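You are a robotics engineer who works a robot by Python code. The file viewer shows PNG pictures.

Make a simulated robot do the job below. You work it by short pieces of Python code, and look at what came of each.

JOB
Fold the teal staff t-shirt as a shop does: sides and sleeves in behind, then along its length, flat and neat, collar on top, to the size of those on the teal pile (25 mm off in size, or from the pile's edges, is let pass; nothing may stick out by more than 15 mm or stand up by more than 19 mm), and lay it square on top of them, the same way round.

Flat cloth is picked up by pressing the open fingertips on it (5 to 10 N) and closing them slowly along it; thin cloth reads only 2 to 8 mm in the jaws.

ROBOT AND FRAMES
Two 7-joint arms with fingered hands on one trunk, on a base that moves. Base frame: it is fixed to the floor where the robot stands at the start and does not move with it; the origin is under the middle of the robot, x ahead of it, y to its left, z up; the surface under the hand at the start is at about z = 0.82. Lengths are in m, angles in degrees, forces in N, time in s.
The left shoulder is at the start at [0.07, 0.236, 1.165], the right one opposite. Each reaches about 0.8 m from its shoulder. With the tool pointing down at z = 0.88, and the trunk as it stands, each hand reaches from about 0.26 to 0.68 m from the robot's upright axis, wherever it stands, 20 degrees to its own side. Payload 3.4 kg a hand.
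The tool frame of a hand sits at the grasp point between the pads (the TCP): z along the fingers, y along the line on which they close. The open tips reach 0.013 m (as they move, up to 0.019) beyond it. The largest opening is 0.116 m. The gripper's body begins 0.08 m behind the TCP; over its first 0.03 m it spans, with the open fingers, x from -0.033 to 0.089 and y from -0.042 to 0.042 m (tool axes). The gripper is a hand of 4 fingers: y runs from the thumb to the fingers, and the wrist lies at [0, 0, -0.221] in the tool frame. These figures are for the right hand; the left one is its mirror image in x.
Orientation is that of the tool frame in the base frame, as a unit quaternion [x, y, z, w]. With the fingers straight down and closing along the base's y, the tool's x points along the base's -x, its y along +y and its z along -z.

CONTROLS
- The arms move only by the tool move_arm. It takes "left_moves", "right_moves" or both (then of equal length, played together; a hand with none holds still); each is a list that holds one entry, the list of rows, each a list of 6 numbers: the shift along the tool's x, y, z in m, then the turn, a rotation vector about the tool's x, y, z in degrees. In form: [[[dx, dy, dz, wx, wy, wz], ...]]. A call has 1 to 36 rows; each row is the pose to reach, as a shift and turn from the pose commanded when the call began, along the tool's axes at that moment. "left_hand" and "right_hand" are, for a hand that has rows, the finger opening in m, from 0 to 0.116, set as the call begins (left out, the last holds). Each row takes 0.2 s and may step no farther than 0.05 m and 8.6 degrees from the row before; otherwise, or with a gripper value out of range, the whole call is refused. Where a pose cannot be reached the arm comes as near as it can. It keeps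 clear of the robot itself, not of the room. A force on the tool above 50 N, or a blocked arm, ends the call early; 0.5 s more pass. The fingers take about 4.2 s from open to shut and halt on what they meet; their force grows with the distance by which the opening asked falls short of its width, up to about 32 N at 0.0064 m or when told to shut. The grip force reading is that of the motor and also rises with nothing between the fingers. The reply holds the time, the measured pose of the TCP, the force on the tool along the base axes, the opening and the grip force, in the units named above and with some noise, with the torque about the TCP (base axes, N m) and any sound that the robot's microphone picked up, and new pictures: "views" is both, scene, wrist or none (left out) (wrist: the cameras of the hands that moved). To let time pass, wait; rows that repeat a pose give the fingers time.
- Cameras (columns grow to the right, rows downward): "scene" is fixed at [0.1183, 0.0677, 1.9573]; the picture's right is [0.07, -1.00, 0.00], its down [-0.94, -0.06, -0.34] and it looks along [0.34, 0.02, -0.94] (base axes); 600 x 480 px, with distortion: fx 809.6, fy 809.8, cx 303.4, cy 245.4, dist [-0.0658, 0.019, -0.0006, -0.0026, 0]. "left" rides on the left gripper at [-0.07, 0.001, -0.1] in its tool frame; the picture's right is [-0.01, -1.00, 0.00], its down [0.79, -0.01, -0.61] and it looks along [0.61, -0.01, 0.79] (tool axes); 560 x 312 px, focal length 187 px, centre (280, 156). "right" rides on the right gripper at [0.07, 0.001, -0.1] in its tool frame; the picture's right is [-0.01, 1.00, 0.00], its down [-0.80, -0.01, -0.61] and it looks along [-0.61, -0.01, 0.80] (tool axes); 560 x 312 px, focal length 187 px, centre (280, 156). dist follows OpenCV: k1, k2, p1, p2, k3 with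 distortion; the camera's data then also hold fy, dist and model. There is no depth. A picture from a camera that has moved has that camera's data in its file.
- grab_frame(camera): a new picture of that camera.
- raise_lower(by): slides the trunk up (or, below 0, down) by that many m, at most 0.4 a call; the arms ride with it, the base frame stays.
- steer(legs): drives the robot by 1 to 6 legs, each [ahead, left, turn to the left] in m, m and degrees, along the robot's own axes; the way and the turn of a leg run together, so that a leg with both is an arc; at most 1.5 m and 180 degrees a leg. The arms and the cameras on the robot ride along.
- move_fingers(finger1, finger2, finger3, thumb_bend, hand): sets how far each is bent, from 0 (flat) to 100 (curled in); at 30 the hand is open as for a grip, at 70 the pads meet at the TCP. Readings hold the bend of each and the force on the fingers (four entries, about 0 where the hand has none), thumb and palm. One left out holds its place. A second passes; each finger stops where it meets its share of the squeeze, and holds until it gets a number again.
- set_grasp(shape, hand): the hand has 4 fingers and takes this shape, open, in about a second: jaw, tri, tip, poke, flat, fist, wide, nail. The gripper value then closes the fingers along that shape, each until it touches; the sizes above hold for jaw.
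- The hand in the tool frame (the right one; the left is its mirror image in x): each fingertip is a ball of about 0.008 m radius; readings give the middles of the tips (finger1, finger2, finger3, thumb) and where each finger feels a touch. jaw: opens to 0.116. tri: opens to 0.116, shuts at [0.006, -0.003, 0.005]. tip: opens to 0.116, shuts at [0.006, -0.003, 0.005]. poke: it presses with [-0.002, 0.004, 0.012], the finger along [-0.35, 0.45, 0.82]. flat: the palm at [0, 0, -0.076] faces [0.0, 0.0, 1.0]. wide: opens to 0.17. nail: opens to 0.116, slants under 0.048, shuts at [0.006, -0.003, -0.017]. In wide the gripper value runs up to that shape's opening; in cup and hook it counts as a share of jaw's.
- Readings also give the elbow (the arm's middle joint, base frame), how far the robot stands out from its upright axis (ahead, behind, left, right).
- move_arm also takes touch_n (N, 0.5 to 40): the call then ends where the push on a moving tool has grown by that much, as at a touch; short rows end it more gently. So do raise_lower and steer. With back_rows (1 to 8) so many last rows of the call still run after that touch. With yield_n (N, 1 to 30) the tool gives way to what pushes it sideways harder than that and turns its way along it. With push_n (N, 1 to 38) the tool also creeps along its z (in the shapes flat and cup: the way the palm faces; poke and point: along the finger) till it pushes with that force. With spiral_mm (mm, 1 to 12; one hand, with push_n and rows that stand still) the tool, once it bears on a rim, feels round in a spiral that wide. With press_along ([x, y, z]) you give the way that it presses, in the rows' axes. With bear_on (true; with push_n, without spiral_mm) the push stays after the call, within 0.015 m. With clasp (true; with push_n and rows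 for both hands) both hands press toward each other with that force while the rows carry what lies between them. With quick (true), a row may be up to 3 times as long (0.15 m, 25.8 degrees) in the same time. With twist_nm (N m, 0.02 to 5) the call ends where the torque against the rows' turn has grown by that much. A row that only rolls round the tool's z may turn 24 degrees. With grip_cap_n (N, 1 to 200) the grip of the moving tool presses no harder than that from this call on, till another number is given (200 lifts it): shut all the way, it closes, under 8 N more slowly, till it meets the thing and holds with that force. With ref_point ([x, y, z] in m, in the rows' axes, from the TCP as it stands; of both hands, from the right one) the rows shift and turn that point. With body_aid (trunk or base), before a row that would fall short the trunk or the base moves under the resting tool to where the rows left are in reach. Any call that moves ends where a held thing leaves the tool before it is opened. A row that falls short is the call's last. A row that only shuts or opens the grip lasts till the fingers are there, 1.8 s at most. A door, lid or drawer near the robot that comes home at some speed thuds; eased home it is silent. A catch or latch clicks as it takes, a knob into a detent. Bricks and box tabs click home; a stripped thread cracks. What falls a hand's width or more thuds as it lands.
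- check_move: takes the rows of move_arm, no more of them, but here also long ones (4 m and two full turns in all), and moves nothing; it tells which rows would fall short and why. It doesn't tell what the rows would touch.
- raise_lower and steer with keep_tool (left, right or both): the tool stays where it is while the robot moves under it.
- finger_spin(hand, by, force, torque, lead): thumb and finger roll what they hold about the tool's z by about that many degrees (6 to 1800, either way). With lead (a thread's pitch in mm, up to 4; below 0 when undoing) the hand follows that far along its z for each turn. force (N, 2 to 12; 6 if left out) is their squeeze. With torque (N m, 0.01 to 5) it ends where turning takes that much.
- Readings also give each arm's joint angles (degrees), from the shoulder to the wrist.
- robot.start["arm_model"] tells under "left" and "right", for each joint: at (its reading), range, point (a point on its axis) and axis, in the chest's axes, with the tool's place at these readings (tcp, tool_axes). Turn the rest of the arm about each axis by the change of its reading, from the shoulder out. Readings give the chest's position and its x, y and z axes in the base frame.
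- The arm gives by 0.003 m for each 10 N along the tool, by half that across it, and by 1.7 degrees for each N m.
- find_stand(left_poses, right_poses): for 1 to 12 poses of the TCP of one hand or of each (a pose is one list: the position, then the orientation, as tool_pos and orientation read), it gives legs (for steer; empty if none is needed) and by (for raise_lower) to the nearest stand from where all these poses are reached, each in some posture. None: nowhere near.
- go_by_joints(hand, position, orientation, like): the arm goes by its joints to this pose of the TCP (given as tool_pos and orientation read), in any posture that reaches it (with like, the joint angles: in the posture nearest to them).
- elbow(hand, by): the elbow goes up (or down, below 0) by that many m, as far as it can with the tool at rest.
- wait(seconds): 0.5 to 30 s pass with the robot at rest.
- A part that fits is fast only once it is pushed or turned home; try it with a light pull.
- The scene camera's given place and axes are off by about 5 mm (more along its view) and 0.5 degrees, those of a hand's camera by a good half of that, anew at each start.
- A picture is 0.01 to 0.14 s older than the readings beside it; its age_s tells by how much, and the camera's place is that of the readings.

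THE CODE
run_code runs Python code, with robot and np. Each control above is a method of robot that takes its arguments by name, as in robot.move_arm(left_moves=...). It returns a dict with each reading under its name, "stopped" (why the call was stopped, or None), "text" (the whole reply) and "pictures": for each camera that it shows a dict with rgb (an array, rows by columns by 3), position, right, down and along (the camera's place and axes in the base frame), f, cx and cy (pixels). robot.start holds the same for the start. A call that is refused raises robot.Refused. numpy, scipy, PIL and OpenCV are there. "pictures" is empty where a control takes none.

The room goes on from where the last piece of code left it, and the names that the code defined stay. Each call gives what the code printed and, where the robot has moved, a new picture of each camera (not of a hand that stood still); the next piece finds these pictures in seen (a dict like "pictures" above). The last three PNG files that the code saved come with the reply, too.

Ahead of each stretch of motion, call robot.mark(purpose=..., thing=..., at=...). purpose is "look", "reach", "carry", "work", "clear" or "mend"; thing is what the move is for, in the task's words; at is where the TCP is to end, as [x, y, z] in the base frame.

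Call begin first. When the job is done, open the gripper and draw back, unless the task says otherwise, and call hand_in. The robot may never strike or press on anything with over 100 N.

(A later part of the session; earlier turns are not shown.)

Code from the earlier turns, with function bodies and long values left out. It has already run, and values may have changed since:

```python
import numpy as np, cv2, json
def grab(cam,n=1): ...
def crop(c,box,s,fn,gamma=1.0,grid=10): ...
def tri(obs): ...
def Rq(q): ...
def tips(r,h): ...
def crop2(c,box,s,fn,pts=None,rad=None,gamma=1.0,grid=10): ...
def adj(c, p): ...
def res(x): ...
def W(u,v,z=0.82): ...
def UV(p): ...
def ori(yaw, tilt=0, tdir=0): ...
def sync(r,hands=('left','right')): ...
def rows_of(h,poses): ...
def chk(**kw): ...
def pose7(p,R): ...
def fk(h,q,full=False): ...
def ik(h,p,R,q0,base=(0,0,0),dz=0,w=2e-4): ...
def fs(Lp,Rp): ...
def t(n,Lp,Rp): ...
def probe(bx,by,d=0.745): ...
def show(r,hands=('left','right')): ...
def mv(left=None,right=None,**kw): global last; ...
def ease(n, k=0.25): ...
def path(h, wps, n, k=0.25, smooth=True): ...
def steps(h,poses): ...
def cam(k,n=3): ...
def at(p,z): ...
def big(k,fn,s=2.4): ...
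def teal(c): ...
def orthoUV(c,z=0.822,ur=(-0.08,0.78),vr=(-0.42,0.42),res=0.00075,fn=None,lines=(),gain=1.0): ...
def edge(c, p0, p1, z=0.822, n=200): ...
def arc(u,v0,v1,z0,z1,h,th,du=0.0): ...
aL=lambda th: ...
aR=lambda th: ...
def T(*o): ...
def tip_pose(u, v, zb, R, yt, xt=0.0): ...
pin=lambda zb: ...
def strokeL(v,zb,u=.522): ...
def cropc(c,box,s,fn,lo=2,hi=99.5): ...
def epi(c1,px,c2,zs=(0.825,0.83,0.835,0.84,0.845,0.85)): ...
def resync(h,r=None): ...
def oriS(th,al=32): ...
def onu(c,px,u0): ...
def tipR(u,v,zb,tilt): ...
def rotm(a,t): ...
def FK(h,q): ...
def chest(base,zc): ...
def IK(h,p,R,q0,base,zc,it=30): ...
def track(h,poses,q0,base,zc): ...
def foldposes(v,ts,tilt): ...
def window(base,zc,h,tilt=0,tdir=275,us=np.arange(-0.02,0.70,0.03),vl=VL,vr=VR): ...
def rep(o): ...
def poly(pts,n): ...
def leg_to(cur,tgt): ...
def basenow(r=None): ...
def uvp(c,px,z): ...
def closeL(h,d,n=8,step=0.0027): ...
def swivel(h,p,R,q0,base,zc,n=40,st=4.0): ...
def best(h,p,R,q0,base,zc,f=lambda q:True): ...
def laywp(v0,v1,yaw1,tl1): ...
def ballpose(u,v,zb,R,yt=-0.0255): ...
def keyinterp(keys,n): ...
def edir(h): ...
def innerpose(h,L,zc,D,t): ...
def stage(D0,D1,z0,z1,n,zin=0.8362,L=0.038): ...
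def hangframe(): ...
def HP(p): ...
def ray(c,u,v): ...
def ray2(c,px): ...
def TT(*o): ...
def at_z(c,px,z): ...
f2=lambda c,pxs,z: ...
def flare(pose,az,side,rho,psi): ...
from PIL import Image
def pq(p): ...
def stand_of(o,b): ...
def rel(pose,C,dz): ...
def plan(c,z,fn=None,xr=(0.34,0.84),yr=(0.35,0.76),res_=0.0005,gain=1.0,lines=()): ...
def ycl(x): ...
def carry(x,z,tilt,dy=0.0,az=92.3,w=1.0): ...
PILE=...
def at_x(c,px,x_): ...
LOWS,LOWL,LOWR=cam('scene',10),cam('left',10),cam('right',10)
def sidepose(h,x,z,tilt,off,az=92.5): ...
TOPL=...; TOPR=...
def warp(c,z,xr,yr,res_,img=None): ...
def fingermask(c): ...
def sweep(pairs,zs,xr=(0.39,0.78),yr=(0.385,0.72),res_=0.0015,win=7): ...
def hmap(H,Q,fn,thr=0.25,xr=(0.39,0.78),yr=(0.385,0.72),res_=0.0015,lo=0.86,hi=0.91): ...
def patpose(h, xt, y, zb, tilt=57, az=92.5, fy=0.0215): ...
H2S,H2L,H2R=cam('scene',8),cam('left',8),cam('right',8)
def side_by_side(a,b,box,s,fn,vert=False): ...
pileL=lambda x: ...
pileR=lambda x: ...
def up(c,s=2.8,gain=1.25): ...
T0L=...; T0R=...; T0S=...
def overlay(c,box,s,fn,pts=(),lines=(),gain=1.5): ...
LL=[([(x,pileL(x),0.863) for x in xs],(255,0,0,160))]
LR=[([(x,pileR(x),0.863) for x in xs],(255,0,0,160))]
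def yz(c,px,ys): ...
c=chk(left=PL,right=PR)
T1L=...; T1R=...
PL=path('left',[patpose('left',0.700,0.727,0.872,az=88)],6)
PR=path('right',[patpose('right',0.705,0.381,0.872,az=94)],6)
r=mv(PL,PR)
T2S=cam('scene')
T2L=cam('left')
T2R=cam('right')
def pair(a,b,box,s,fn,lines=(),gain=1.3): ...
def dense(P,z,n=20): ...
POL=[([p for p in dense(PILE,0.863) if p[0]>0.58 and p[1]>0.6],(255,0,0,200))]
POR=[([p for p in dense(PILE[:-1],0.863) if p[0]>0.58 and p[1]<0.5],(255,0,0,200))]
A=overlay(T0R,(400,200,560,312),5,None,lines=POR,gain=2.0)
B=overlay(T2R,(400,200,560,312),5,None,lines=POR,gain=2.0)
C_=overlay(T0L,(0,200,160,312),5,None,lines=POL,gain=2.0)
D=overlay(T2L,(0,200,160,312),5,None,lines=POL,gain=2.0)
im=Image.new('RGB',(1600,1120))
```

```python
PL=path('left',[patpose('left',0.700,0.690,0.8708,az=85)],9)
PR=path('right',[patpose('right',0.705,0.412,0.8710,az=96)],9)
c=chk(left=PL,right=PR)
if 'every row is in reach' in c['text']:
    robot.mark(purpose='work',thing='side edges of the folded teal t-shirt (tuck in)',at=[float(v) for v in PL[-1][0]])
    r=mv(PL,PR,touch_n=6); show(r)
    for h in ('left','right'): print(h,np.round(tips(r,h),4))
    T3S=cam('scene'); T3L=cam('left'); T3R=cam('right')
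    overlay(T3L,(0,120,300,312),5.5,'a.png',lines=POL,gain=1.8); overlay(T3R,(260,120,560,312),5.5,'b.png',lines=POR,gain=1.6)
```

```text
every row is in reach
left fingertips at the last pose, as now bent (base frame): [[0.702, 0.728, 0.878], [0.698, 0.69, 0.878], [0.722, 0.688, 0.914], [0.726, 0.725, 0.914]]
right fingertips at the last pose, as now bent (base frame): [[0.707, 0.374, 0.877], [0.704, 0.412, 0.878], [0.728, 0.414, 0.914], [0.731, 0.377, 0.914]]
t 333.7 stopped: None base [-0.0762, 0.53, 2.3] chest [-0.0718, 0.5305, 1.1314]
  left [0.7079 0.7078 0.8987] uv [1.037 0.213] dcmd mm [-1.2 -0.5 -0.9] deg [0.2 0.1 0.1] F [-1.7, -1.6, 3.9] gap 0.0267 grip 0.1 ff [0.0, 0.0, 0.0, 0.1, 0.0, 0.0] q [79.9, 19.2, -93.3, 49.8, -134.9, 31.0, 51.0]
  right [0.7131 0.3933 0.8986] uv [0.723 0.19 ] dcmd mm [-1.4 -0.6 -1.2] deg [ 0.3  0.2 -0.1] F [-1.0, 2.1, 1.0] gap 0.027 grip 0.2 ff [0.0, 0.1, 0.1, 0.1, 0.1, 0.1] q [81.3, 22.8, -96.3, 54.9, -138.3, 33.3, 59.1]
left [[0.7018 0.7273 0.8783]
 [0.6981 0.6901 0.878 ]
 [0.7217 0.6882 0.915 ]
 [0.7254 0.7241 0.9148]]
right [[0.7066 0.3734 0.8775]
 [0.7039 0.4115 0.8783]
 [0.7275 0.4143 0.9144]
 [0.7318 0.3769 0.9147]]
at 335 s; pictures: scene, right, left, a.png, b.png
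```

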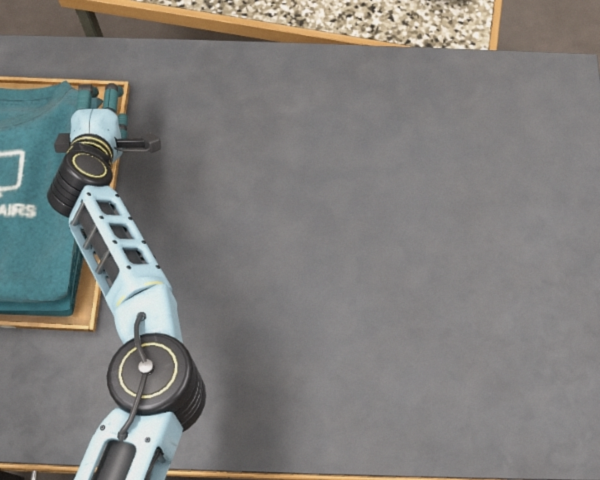

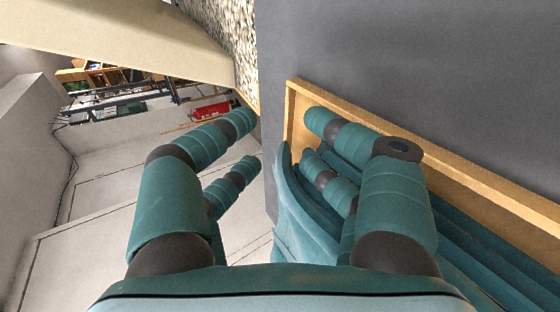

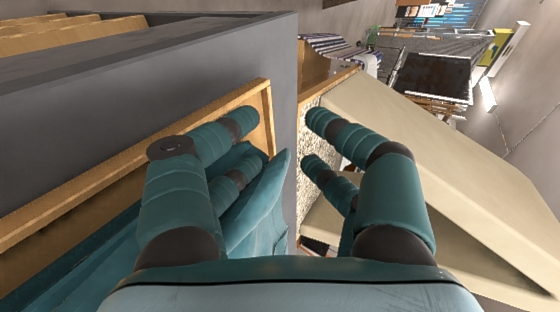

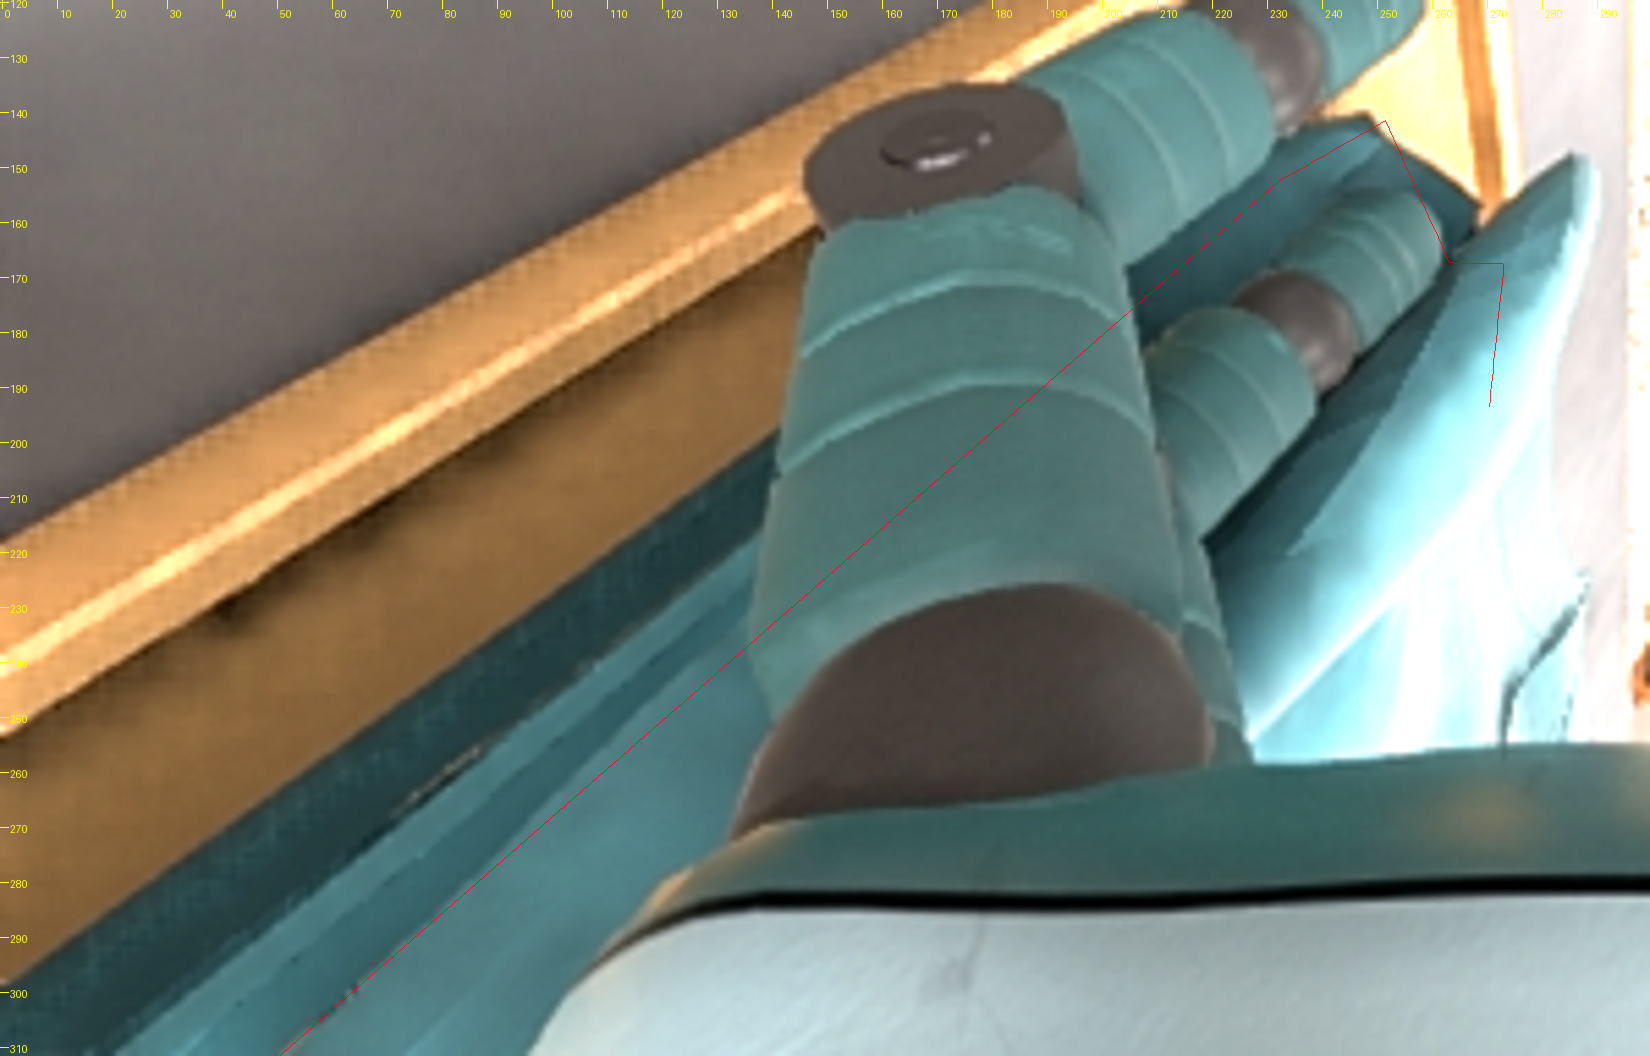

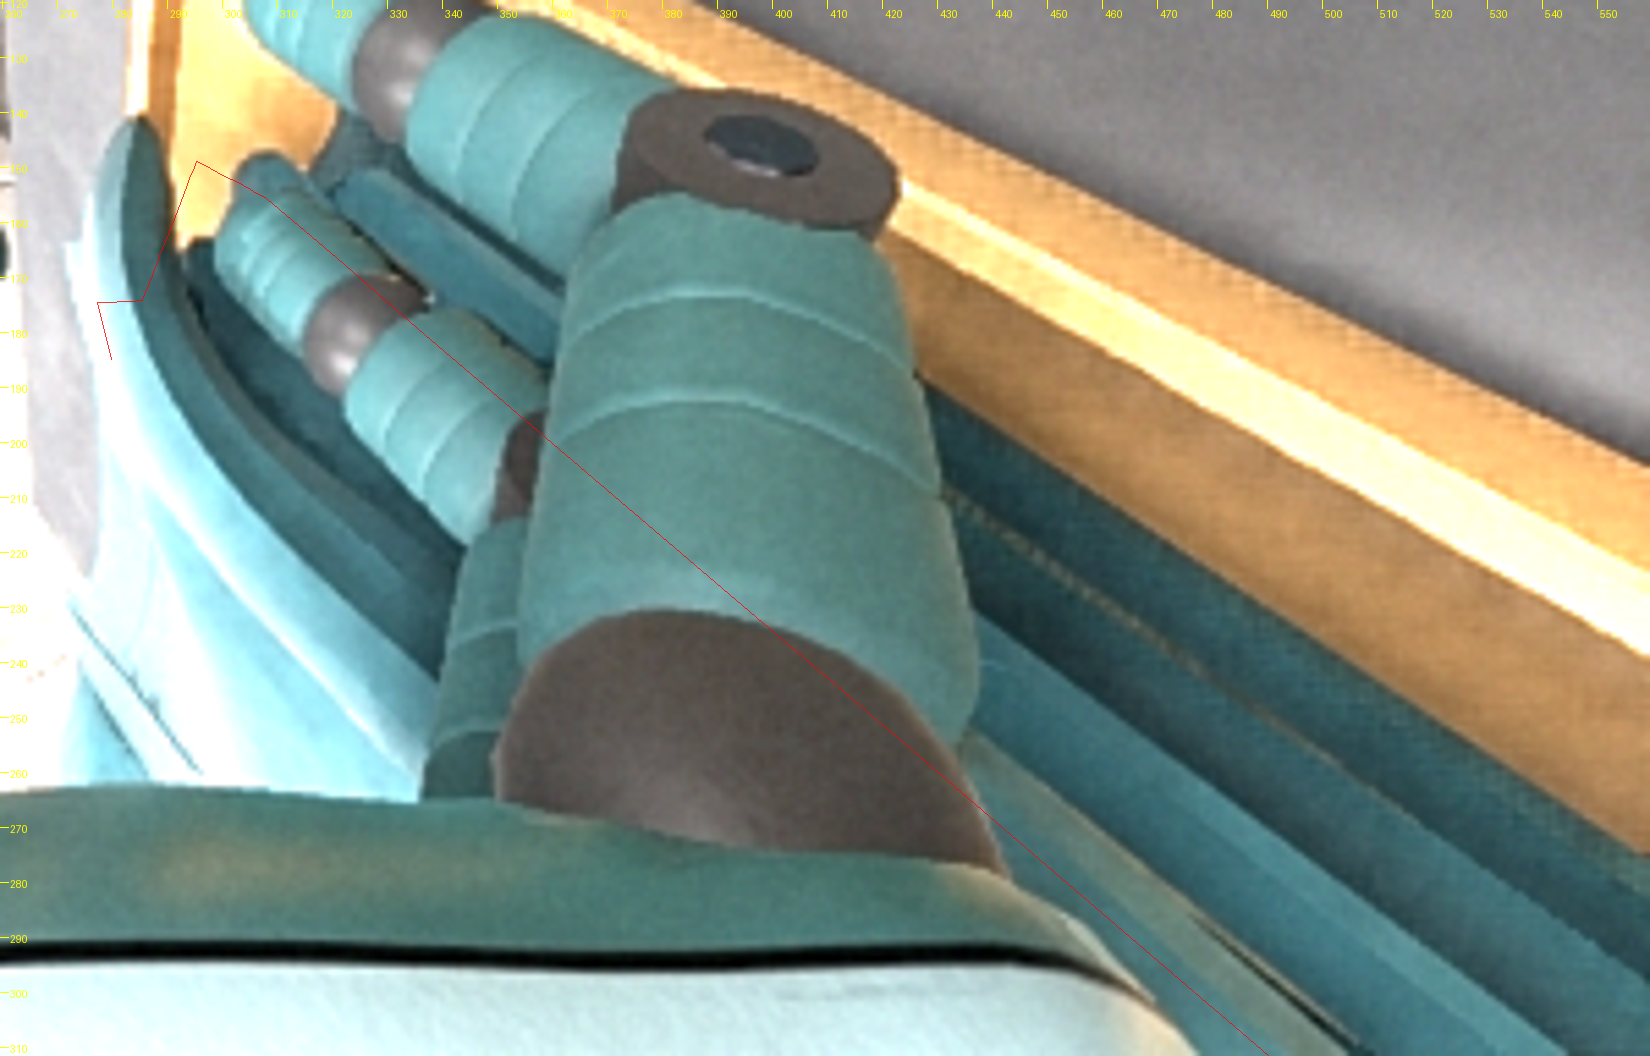

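```python
def zy(c,px,zs=(0.87,0.865,0.86,0.855)):
    return [np.round(at_z(c,px,z),3).tolist() for z in zs]
print('T1L',zy(T1L,(220,160))); print('T1L corner',zy(T1L,(245.5,144)))
print('T3L',zy(T3L,(220,155))); print('T3L corner',zy(T3L,(248,140)))
print('T1L near',zy(T1L,(100,258))); print('T3L near',zy(T3L,(100,252)),zy(T3L,(100,265)))
print('T1R',zy(T1R,(345,168))); print('T3R',zy(T3R,(345,162)))
print('T1R near',zy(T1R,(470,260))); print('T3R near',zy(T3R,(470,254)))
print('H2L',zy(H2L,(200,112)),zy(H2L,(225,97)))
print('H2R',zy(H2R,(375,120)),zy(H2R,(339,104)))
```

```text
T1L [[0.683, 0.71, 0.87], [0.687, 0.705, 0.865], [0.69, 0.7, 0.86], [0.694, 0.696, 0.855]]
T1L corner [[0.708, 0.708, 0.87], [0.713, 0.703, 0.865], [0.718, 0.698, 0.86], [0.723, 0.693, 0.855]]
T3L [[0.685, 0.707, 0.87], [0.688, 0.702, 0.865], [0.692, 0.697, 0.86], [0.695, 0.693, 0.855]]
T3L corner [[0.712, 0.702, 0.87], [0.717, 0.697, 0.865], [0.721, 0.692, 0.86], [0.726, 0.687, 0.855]]
T1L near [[0.614, 0.705, 0.87], [0.613, 0.7, 0.865], [0.612, 0.695, 0.86], [0.612, 0.69, 0.855]]
T3L near [[0.616, 0.704, 0.87], [0.615, 0.7, 0.865], [0.614, 0.695, 0.86], [0.613, 0.69, 0.855]] [[0.612, 0.698, 0.87], [0.611, 0.693, 0.865], [0.61, 0.688, 0.86], [0.609, 0.683, 0.855]]
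T1R [[0.681, 0.392, 0.87], [0.683, 0.397, 0.865], [0.686, 0.402, 0.86], [0.689, 0.407, 0.855]]
T3R [[0.682, 0.393, 0.87], [0.685, 0.397, 0.865], [0.688, 0.402, 0.86], [0.691, 0.407, 0.855]]
T1R near [[0.616, 0.39, 0.87], [0.615, 0.395, 0.865], [0.614, 0.399, 0.86], [0.613, 0.404, 0.855]]
T3R near [[0.619, 0.39, 0.87], [0.618, 0.394, 0.865], [0.616, 0.399, 0.86], [0.615, 0.403, 0.855]]
H2L [[0.68, 0.709, 0.87], [0.683, 0.706, 0.865], [0.687, 0.704, 0.86], [0.69, 0.702, 0.855]] [[0.707, 0.714, 0.87], [0.711, 0.712, 0.865], [0.716, 0.709, 0.86], [0.72, 0.707, 0.855]]
H2R [[0.675, 0.396, 0.87], [0.678, 0.399, 0.865], [0.68, 0.402, 0.86], [0.683, 0.404, 0.855]] [[0.709, 0.397, 0.87], [0.713, 0.4, 0.865], [0.717, 0.402, 0.86], [0.721, 0.405, 0.855]]
at 335 s; pictures: none, as the robot has not moved
```

```python
zs=(0.86,0.85,0.845,0.84,0.83,0.825)
print('T3R top/lower',zy(T3R,(480,243),zs)); print('T3R lower sil',zy(T3R,(480,220),zs))
print('T0R top/lower',zy(T0R,(480,287),zs)); print('T0R lower sil',zy(T0R,(480,268),zs))
print('T3L top/lower',zy(T3L,(100,244),zs)); print('T3L lower sil',zy(T3L,(100,224),zs))
print('T0L top/lower',zy(T0L,(110,286),zs)); print('T0L lower sil',zy(T0L,(110,267),zs))
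overlay(H2R,(300,80,560,260),6,'a.png',lines=POR,gain=1.8); overlay(H2L,(0,80,260,260),6,'b.png',lines=POL,gain=1.8)
```

```text
T3R top/lower [[0.618, 0.391, 0.86], [0.616, 0.399, 0.85], [0.615, 0.403, 0.845], [0.614, 0.407, 0.84], [0.611, 0.416, 0.83], [0.61, 0.42, 0.825]]
T3R lower sil [[0.624, 0.381, 0.86], [0.623, 0.388, 0.85], [0.622, 0.392, 0.845], [0.621, 0.396, 0.84], [0.619, 0.403, 0.83], [0.619, 0.407, 0.825]]
T0R top/lower [[0.605, 0.384, 0.86], [0.602, 0.395, 0.85], [0.6, 0.4, 0.845], [0.598, 0.406, 0.84], [0.595, 0.416, 0.83], [0.594, 0.422, 0.825]]
T0R lower sil [[0.61, 0.375, 0.86], [0.608, 0.384, 0.85], [0.606, 0.389, 0.845], [0.605, 0.394, 0.84], [0.603, 0.404, 0.83], [0.601, 0.409, 0.825]]
T3L top/lower [[0.616, 0.699, 0.86], [0.615, 0.69, 0.85], [0.614, 0.685, 0.845], [0.613, 0.681, 0.84], [0.612, 0.672, 0.83], [0.611, 0.667, 0.825]]
T3L lower sil [[0.622, 0.708, 0.86], [0.621, 0.7, 0.85], [0.621, 0.696, 0.845], [0.62, 0.692, 0.84], [0.619, 0.684, 0.83], [0.619, 0.68, 0.825]]
T0L top/lower [[0.606, 0.703, 0.86], [0.604, 0.691, 0.85], [0.603, 0.685, 0.845], [0.602, 0.679, 0.84], [0.6, 0.667, 0.83], [0.598, 0.661, 0.825]]
T0L lower sil [[0.612, 0.715, 0.86], [0.611, 0.704, 0.85], [0.61, 0.698, 0.845], [0.609, 0.693, 0.84], [0.607, 0.682, 0.83], [0.607, 0.676, 0.825]]
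at 335 s; pictures: a.png, b.png
```

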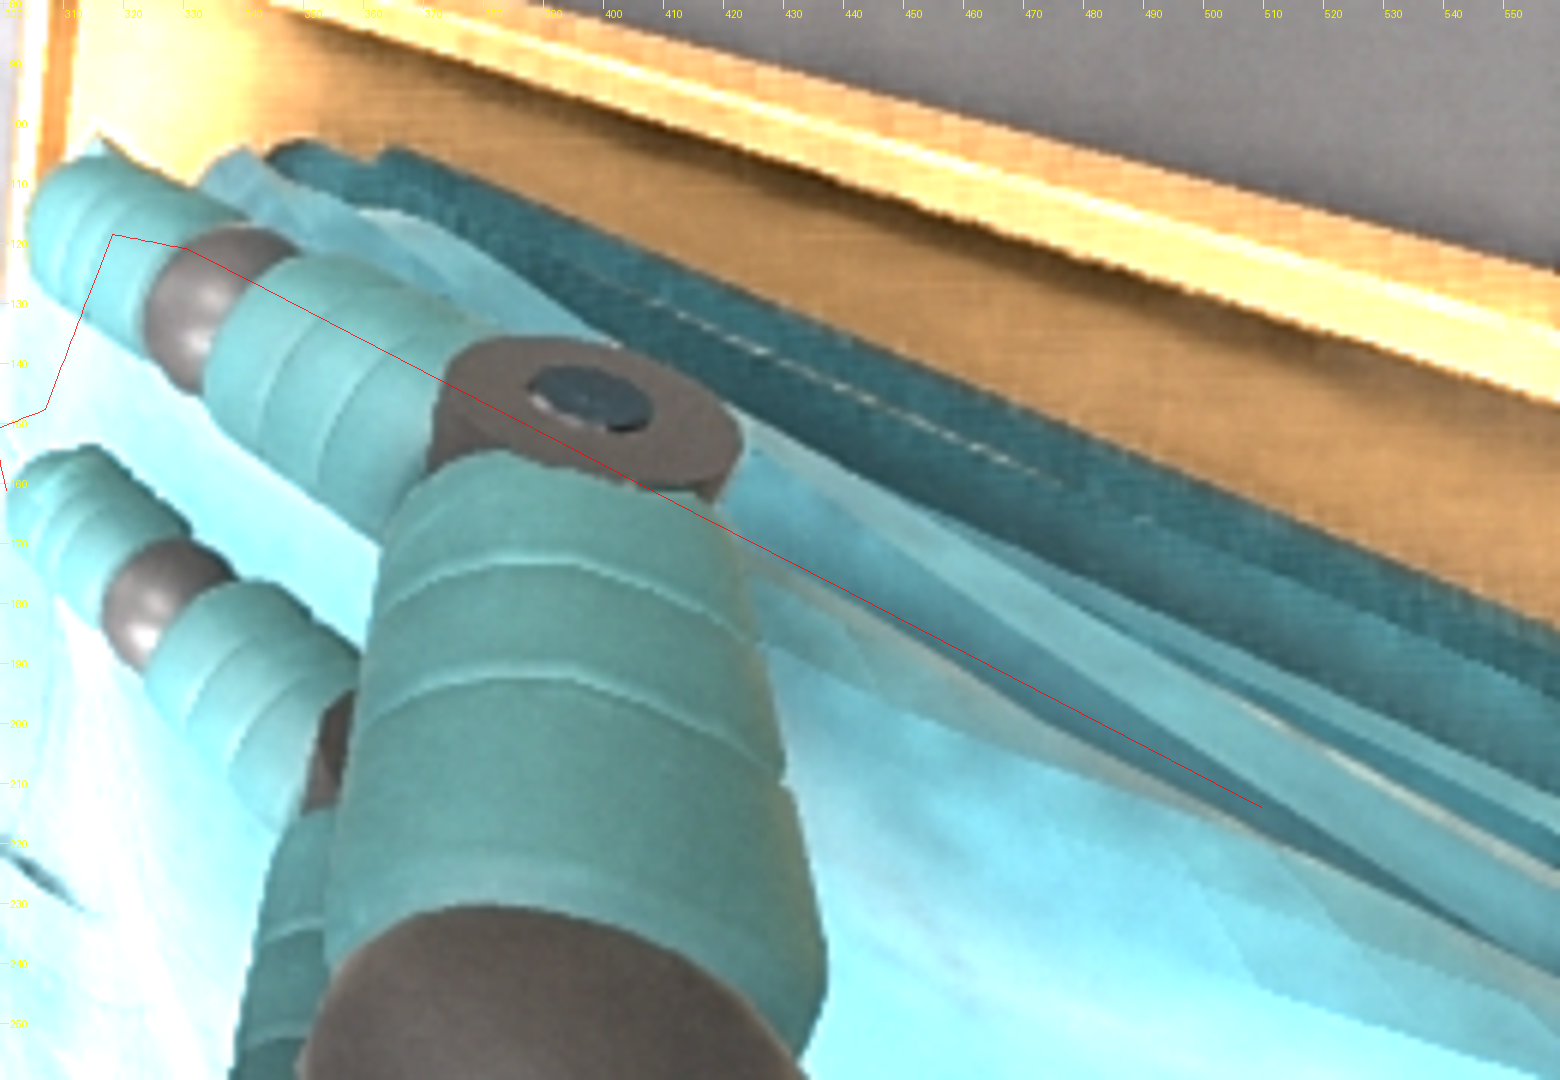

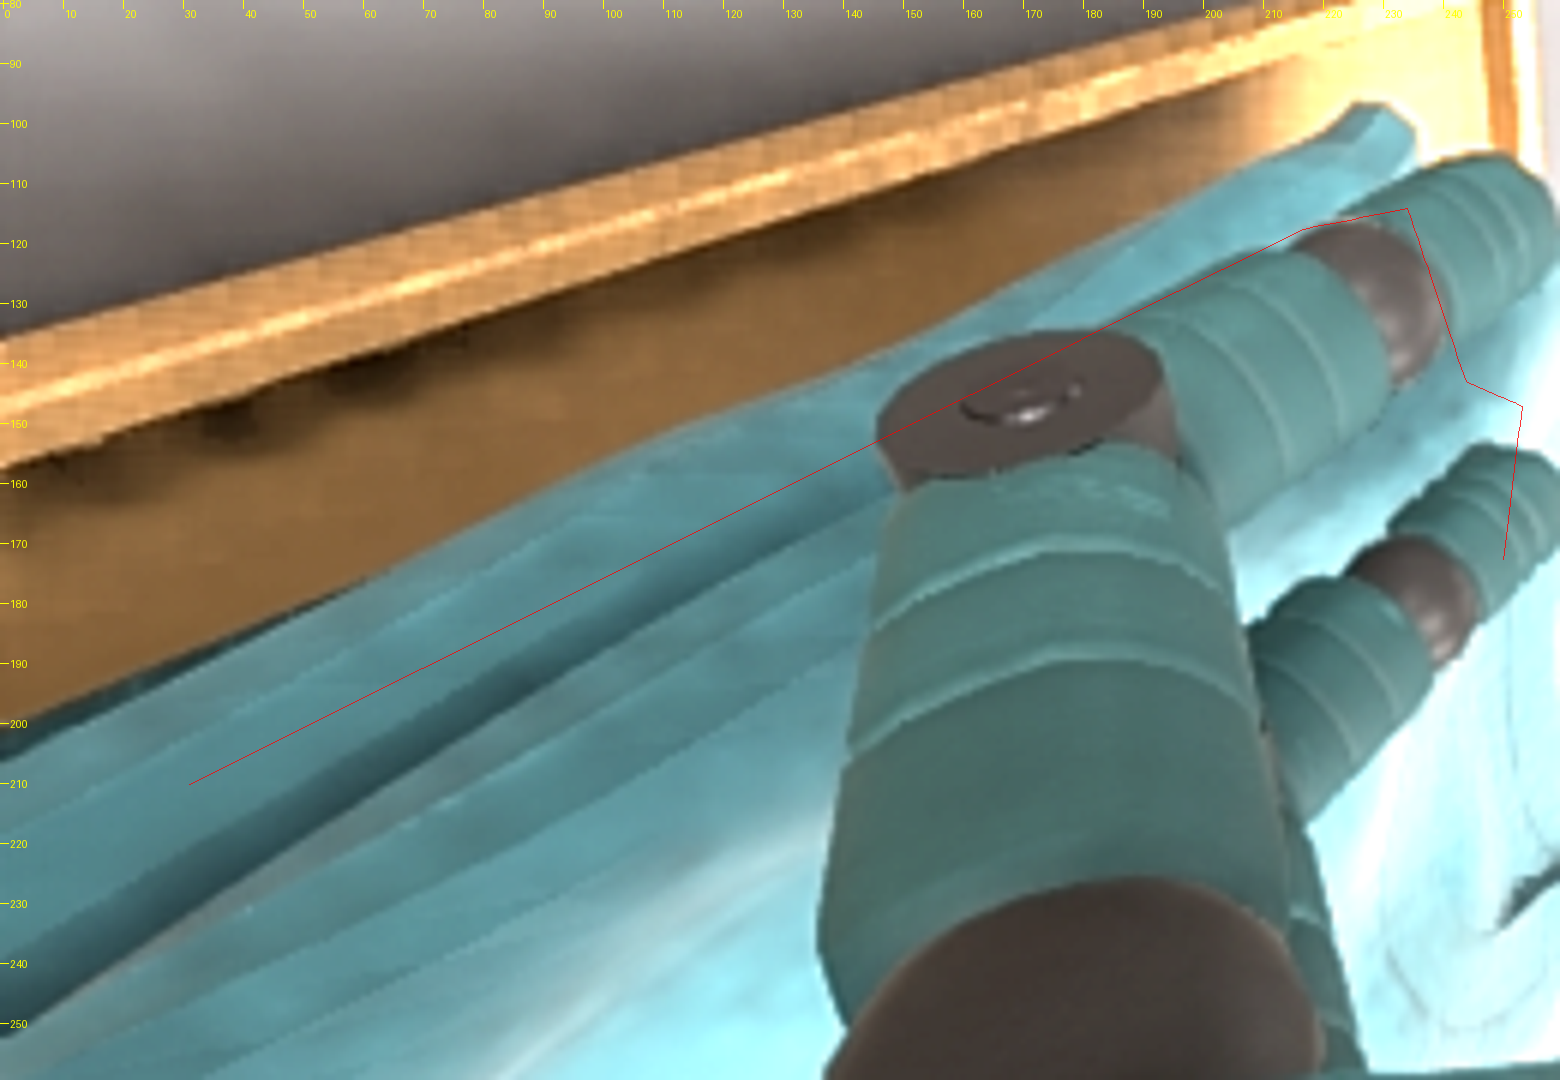

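```python
print('H2R top/lower',zy(H2R,(440,143.5),zs)); print('H2R top/lower',zy(H2R,(470,157.5),zs)); print('H2R lower',zy(H2R,(480,151),zs))
print('H2L lower',zy(H2L,(20,192.5),zs))
A=plan(TOPR,0.845,None,xr=(0.38,0.78),yr=(0.37,0.45),res_=0.0004,gain=1.8,lines=[PILE]); B=plan(LOWR,0.845,None,xr=(0.38,0.78),yr=(0.37,0.45),res_=0.0004,gain=1.8,lines=[PILE]); C_=plan(H2R,0.845,None,xr=(0.38,0.78),yr=(0.37,0.45),res_=0.0004,gain=1.8,lines=[PILE])
D=plan(TOPL,0.845,None,xr=(0.38,0.78),yr=(0.65,0.73),res_=0.0004,gain=1.8,lines=[PILE]); E=plan(LOWL,0.845,None,xr=(0.38,0.78),yr=(0.65,0.73),res_=0.0004,gain=1.8,lines=[PILE]); F=plan(H2L,0.845,None,xr=(0.38,0.78),yr=(0.65,0.73),res_=0.0004,gain=1.8,lines=[PILE])
G=plan(T3L,0.845,None,xr=(0.38,0.78),yr=(0.65,0.73),res_=0.0004,gain=1.8,lines=[PILE]); Hh=plan(T3R,0.845,None,xr=(0.38,0.78),yr=(0.37,0.45),res_=0.0004,gain=1.8,lines=[PILE])
im=Image.new('RGB',(8*205,A.height))
for i,q in enumerate((D,E,F,G,A,B,C_,Hh)): im.paste(q,(205*i,0))
im.save('a.png')
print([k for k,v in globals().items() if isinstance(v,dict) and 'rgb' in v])
```

```text
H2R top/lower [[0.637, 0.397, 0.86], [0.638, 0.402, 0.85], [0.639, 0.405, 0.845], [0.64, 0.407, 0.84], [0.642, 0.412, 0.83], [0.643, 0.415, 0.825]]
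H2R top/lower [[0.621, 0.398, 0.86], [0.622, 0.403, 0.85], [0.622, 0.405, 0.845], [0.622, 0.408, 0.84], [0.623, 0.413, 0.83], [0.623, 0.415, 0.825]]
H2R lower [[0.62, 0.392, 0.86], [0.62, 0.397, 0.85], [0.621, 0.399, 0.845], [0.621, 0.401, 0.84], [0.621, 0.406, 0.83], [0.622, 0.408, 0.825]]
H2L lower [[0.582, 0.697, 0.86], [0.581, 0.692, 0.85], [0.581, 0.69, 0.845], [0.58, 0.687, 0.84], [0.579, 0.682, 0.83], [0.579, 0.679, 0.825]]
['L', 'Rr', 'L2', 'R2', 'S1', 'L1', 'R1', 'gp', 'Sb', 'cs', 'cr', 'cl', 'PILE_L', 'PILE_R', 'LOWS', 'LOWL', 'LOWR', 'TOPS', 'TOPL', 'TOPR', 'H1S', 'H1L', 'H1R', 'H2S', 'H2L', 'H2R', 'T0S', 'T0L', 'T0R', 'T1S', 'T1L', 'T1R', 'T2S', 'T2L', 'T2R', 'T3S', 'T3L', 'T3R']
at 335 s; pictures: a.png
```

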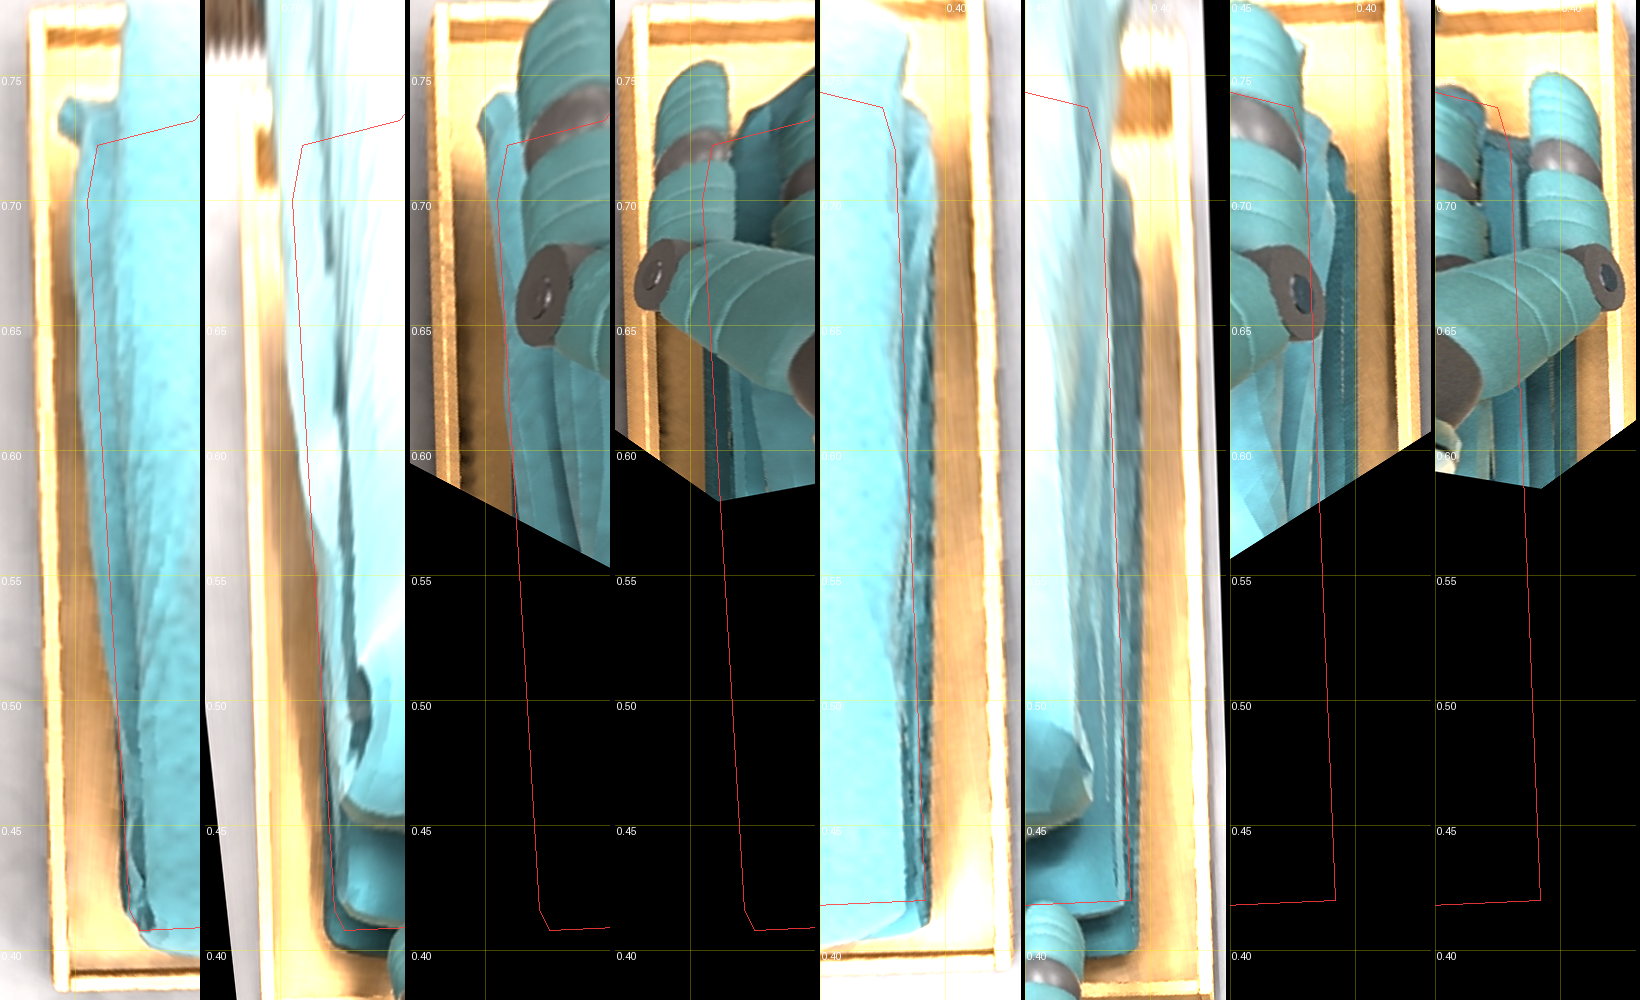

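```python
PL=path('left',[patpose('left',0.700,0.689,0.8675,az=85)],3)
PR=path('right',[patpose('right',0.705,0.414,0.8678,az=96)],3)
robot.mark(purpose='work',thing='side edges of the folded teal t-shirt (tuck in)',at=[float(v) for v in PL[-1][0]])
r=mv(PL,PR,touch_n=5); show(r)
for h in ('left','right'): print(h,np.round(tips(r,h),4))
print(r['text'])
T4L=cam('left'); T4R=cam('right')
pair(T3L,T4L,(190,130,300,265),7,'a.png',POL,1.8); pair(T3R,T4R,(260,130,370,265),7,'b.png',POR,1.6)
```

```text
t 336.1 stopped: None base [-0.0762, 0.53, 2.3] chest [-0.072, 0.5305, 1.1314]
  left [0.7078 0.7068 0.8952] uv [1.036 0.212] dcmd mm [-1.3 -0.5 -1.1] deg [-0.   0.1  0.1] F [-2.1, -1.0, 5.1] gap 0.0267 grip 0.1 ff [0.1, 0.0, 0.0, 0.0, 0.1, 0.0] q [79.5, 18.8, -93.3, 49.2, -135.2, 30.6, 51.2]
  right [0.7128 0.3954 0.8951] uv [0.725 0.19 ] dcmd mm [-1.7 -0.5 -1.5] deg [ 0.4  0.3 -0.1] F [-0.5, 1.5, 2.0] gap 0.0273 grip 0.1 ff [0.1, 0.0, 0.0, 0.1, 0.1, 0.0] q [80.9, 22.3, -96.3, 54.3, -138.8, 33.1, 59.5]
left [[0.7017 0.7263 0.8747]
 [0.6976 0.6885 0.8755]
 [0.7216 0.6873 0.9115]
 [0.7253 0.7232 0.9112]]
right [[0.7063 0.3756 0.874 ]
 [0.7036 0.4136 0.8748]
 [0.7272 0.4164 0.9109]
 [0.7315 0.379  0.9111]]
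clock: 336.1
left_tool_pos: [0.7078, 0.7068, 0.8952]
left_orientation: [-0.595, 0.648, -0.351, 0.322]
left_force: [-2.1, -1.0, 5.1]
left_ft_torque: [0.26, 0.54, 0.22]
left_finger_gap: 0.0267
left_finger_force: 0.1
left_shape: jaw
left_bend: [61.0, 61.0, 60.0, 61.0]
left_finger forces: [0.1, 0.0, 0.0, 0.0, 0.1, 0.0]
left_fingertips: [[-0.0189, 0.0214, 0.0047], [0.0191, 0.0212, 0.0036], [0.0183, -0.0221, 0.004], [-0.0178, -0.0222, 0.0047]]
left_joint angles: [79.5, 18.8, -93.3, 49.2, -135.2, 30.6, 51.2]
left_elbow: [0.245, 0.84, 1.081]
right_tool_pos: [0.7128, 0.3954, 0.8951]
right_orientation: [0.652, -0.591, 0.316, -0.355]
right_force: [-0.5, 1.5, 2.0]
right_ft_torque: [-0.23, 0.06, -0.3]
right_finger_gap: 0.0273
right_finger_force: 0.1
right_shape: jaw
right_bend: [60.0, 61.0, 61.0, 61.0]
right_finger forces: [0.1, 0.0, 0.0, 0.1, 0.1, 0.0]
right_fingertips: [[0.0192, 0.0222, 0.0044], [-0.0189, 0.0211, 0.0051], [-0.0195, -0.0221, 0.0052], [0.0181, -0.0228, 0.0053]]
right_joint angles: [80.9, 22.3, -96.3, 54.3, -138.8, 33.1, 59.5]
right_elbow: [0.266, 0.23, 1.087]
left joints allow a turn about the tool's z of: [250.0, -150.0]
right joints allow a turn about the tool's z of: [140.0, -260.0]
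trunk travel left (down, up): [-0.639, 0.301]
robot x, y, heading: [-0.0762, 0.53, 2.3]
stands out: [0.82, 0.26, 0.36, 0.38]
chest position: [-0.072, 0.5305, 1.1314]
chest axes: [[0.9992, 0.039, -0.0037], [-0.039, 0.9992, 0.0001], [0.0037, 0.0, 1.0]]
at 336 s; pictures: scene, right, left, a.png, b.png
```

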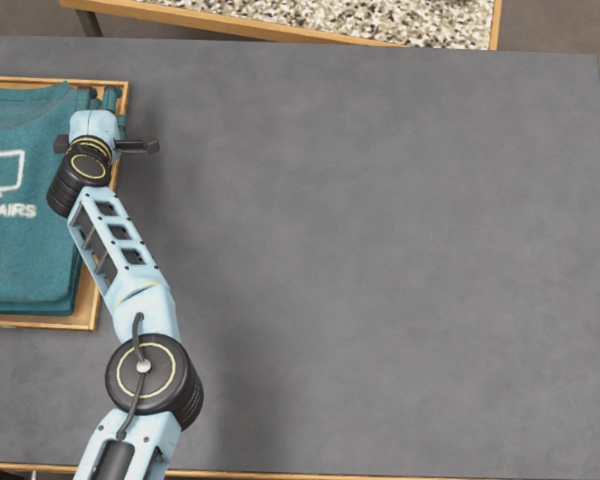

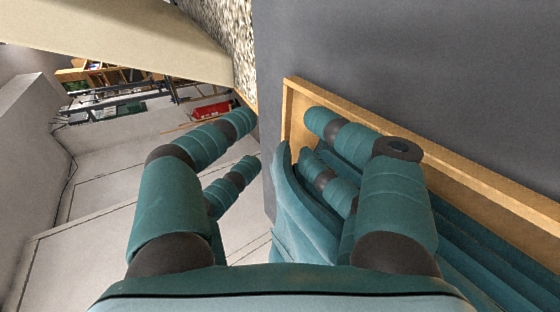

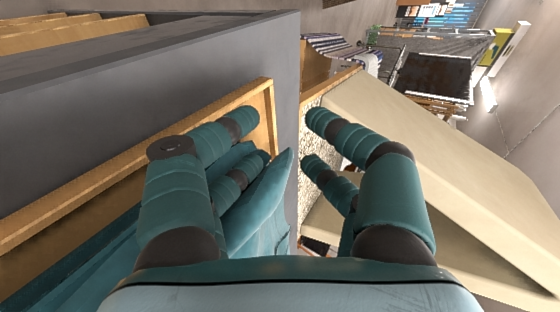

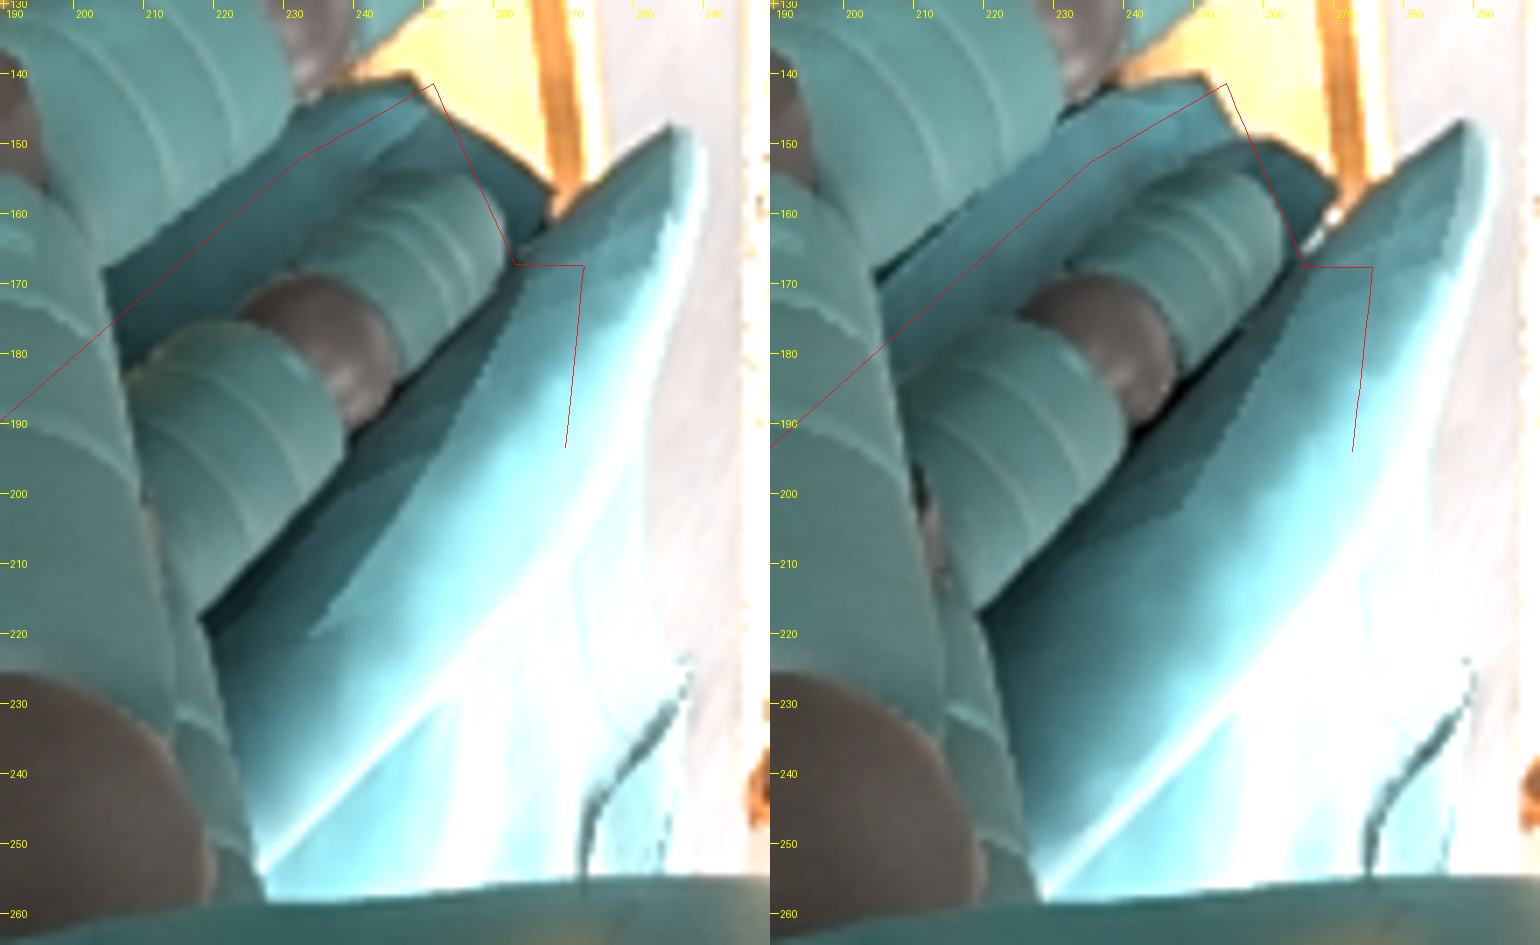

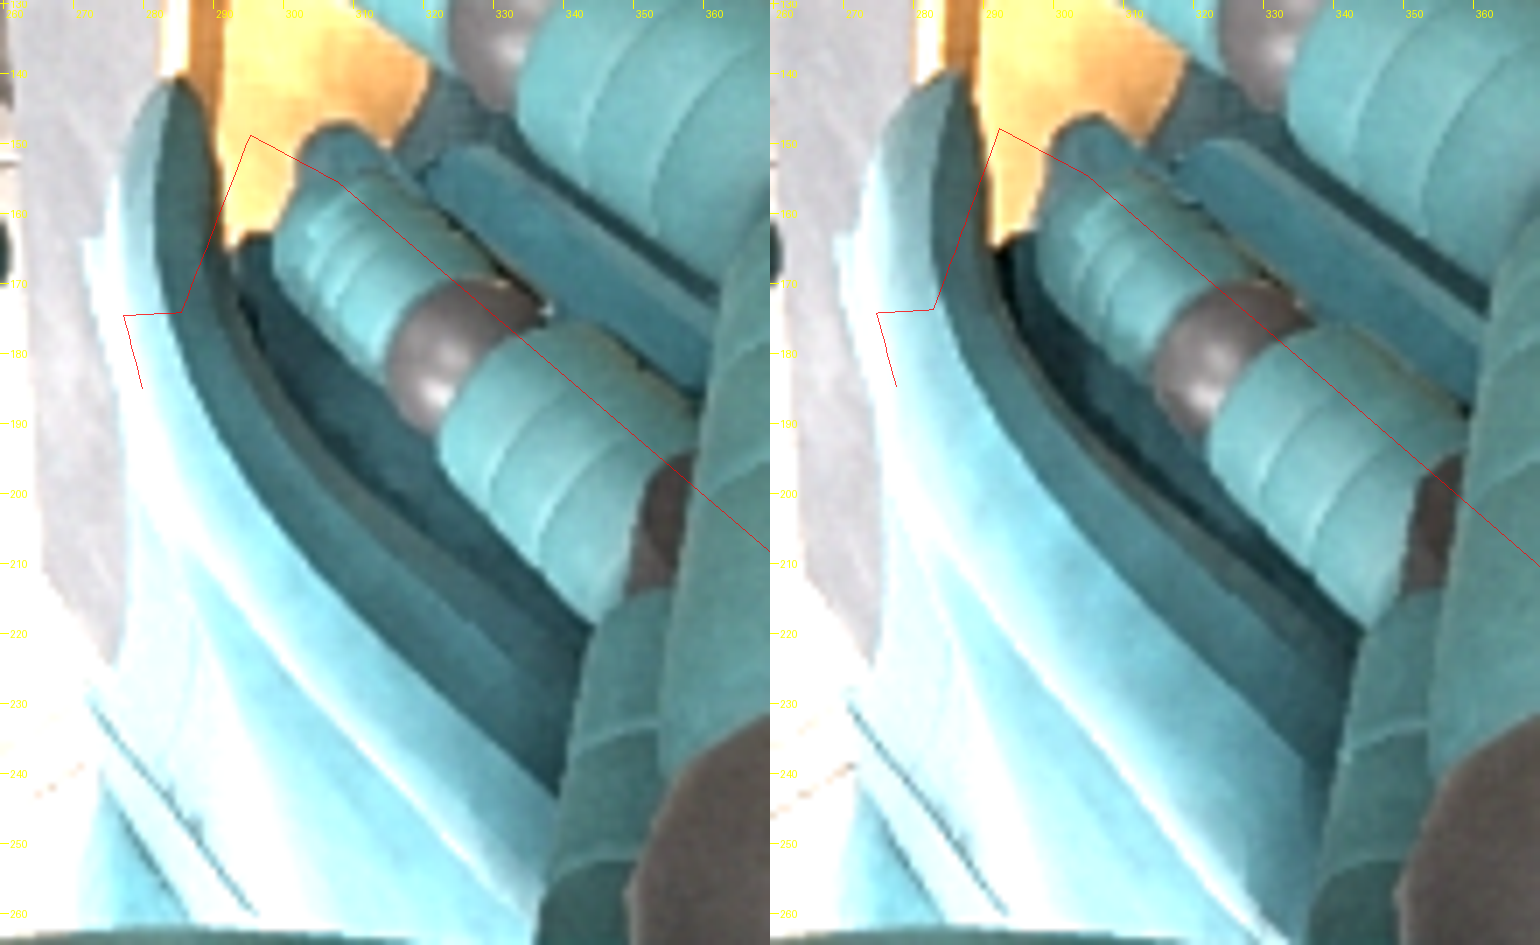

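```python
PL=path('left',[patpose('left',0.700,0.677,0.8668,az=80)],6)
PR=path('right',[patpose('right',0.705,0.419,0.8673,az=98)],6)
c=chk(left=PL,right=PR)
if 'every row is in reach' in c['text']:
    robot.mark(purpose='work',thing='side edges of the folded teal t-shirt (tuck in)',at=[float(v) for v in PL[-1][0]])
    r=mv(PL,PR,touch_n=7); show(r)
    for h in ('left','right'): print(h,np.round(tips(r,h),4))
    T5L=cam('left'); T5R=cam('right')
    pair(T4L,T5L,(190,120,305,265),7,'a.png',POL,1.8); pair(T4R,T5R,(260,120,375,265),7,'b.png',POR,1.6)
    pair(T4L,T5L,(0,170,160,312),5,'c.png',POL,1.8)
```

```text
every row is in reach
left fingertips at the last pose, as now bent (base frame): [[0.706, 0.714, 0.874], [0.699, 0.677, 0.874], [0.722, 0.673, 0.91], [0.729, 0.709, 0.91]]
right fingertips at the last pose, as now bent (base frame): [[0.708, 0.381, 0.874], [0.703, 0.419, 0.875], [0.727, 0.422, 0.91], [0.732, 0.385, 0.91]]
t 338.2 stopped: None base [-0.0762, 0.53, 2.3] chest [-0.0725, 0.5305, 1.1314]
  left [0.7094 0.6943 0.8949] uv [1.023 0.213] dcmd mm [-1.3 -0.1 -0.7] deg [ 0.1  0.1 -0.1] F [-1.3, -0.4, 5.1] gap 0.0267 grip 0.1 ff [0.0, 0.0, 0.0, 0.0, 0.1, 0.1] q [79.5, 18.1, -93.4, 46.9, -126.8, 26.4, 40.4]
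  right [0.7135 0.4002 0.8956] uv [0.73  0.191] dcmd mm [-1.6 -1.  -0.5] deg [ 0.4  0.3 -0.2] F [-0.6, 0.6, 3.4] gap 0.0273 grip 0.0 ff [0.0, 0.0, 0.0, 0.1, 0.0, 0.0] q [81.0, 21.9, -96.4, 53.4, -136.4, 31.4, 56.5]
left [[0.7051 0.7143 0.8744]
 [0.6976 0.677  0.8752]
 [0.7214 0.6736 0.9112]
 [0.7283 0.709  0.9109]]
right [[0.7077 0.3802 0.8745]
 [0.7037 0.4181 0.8753]
 [0.7272 0.4216 0.9114]
 [0.7328 0.3844 0.9116]]
at 338 s; pictures: scene, right, left, a.png, b.png, c.png
```

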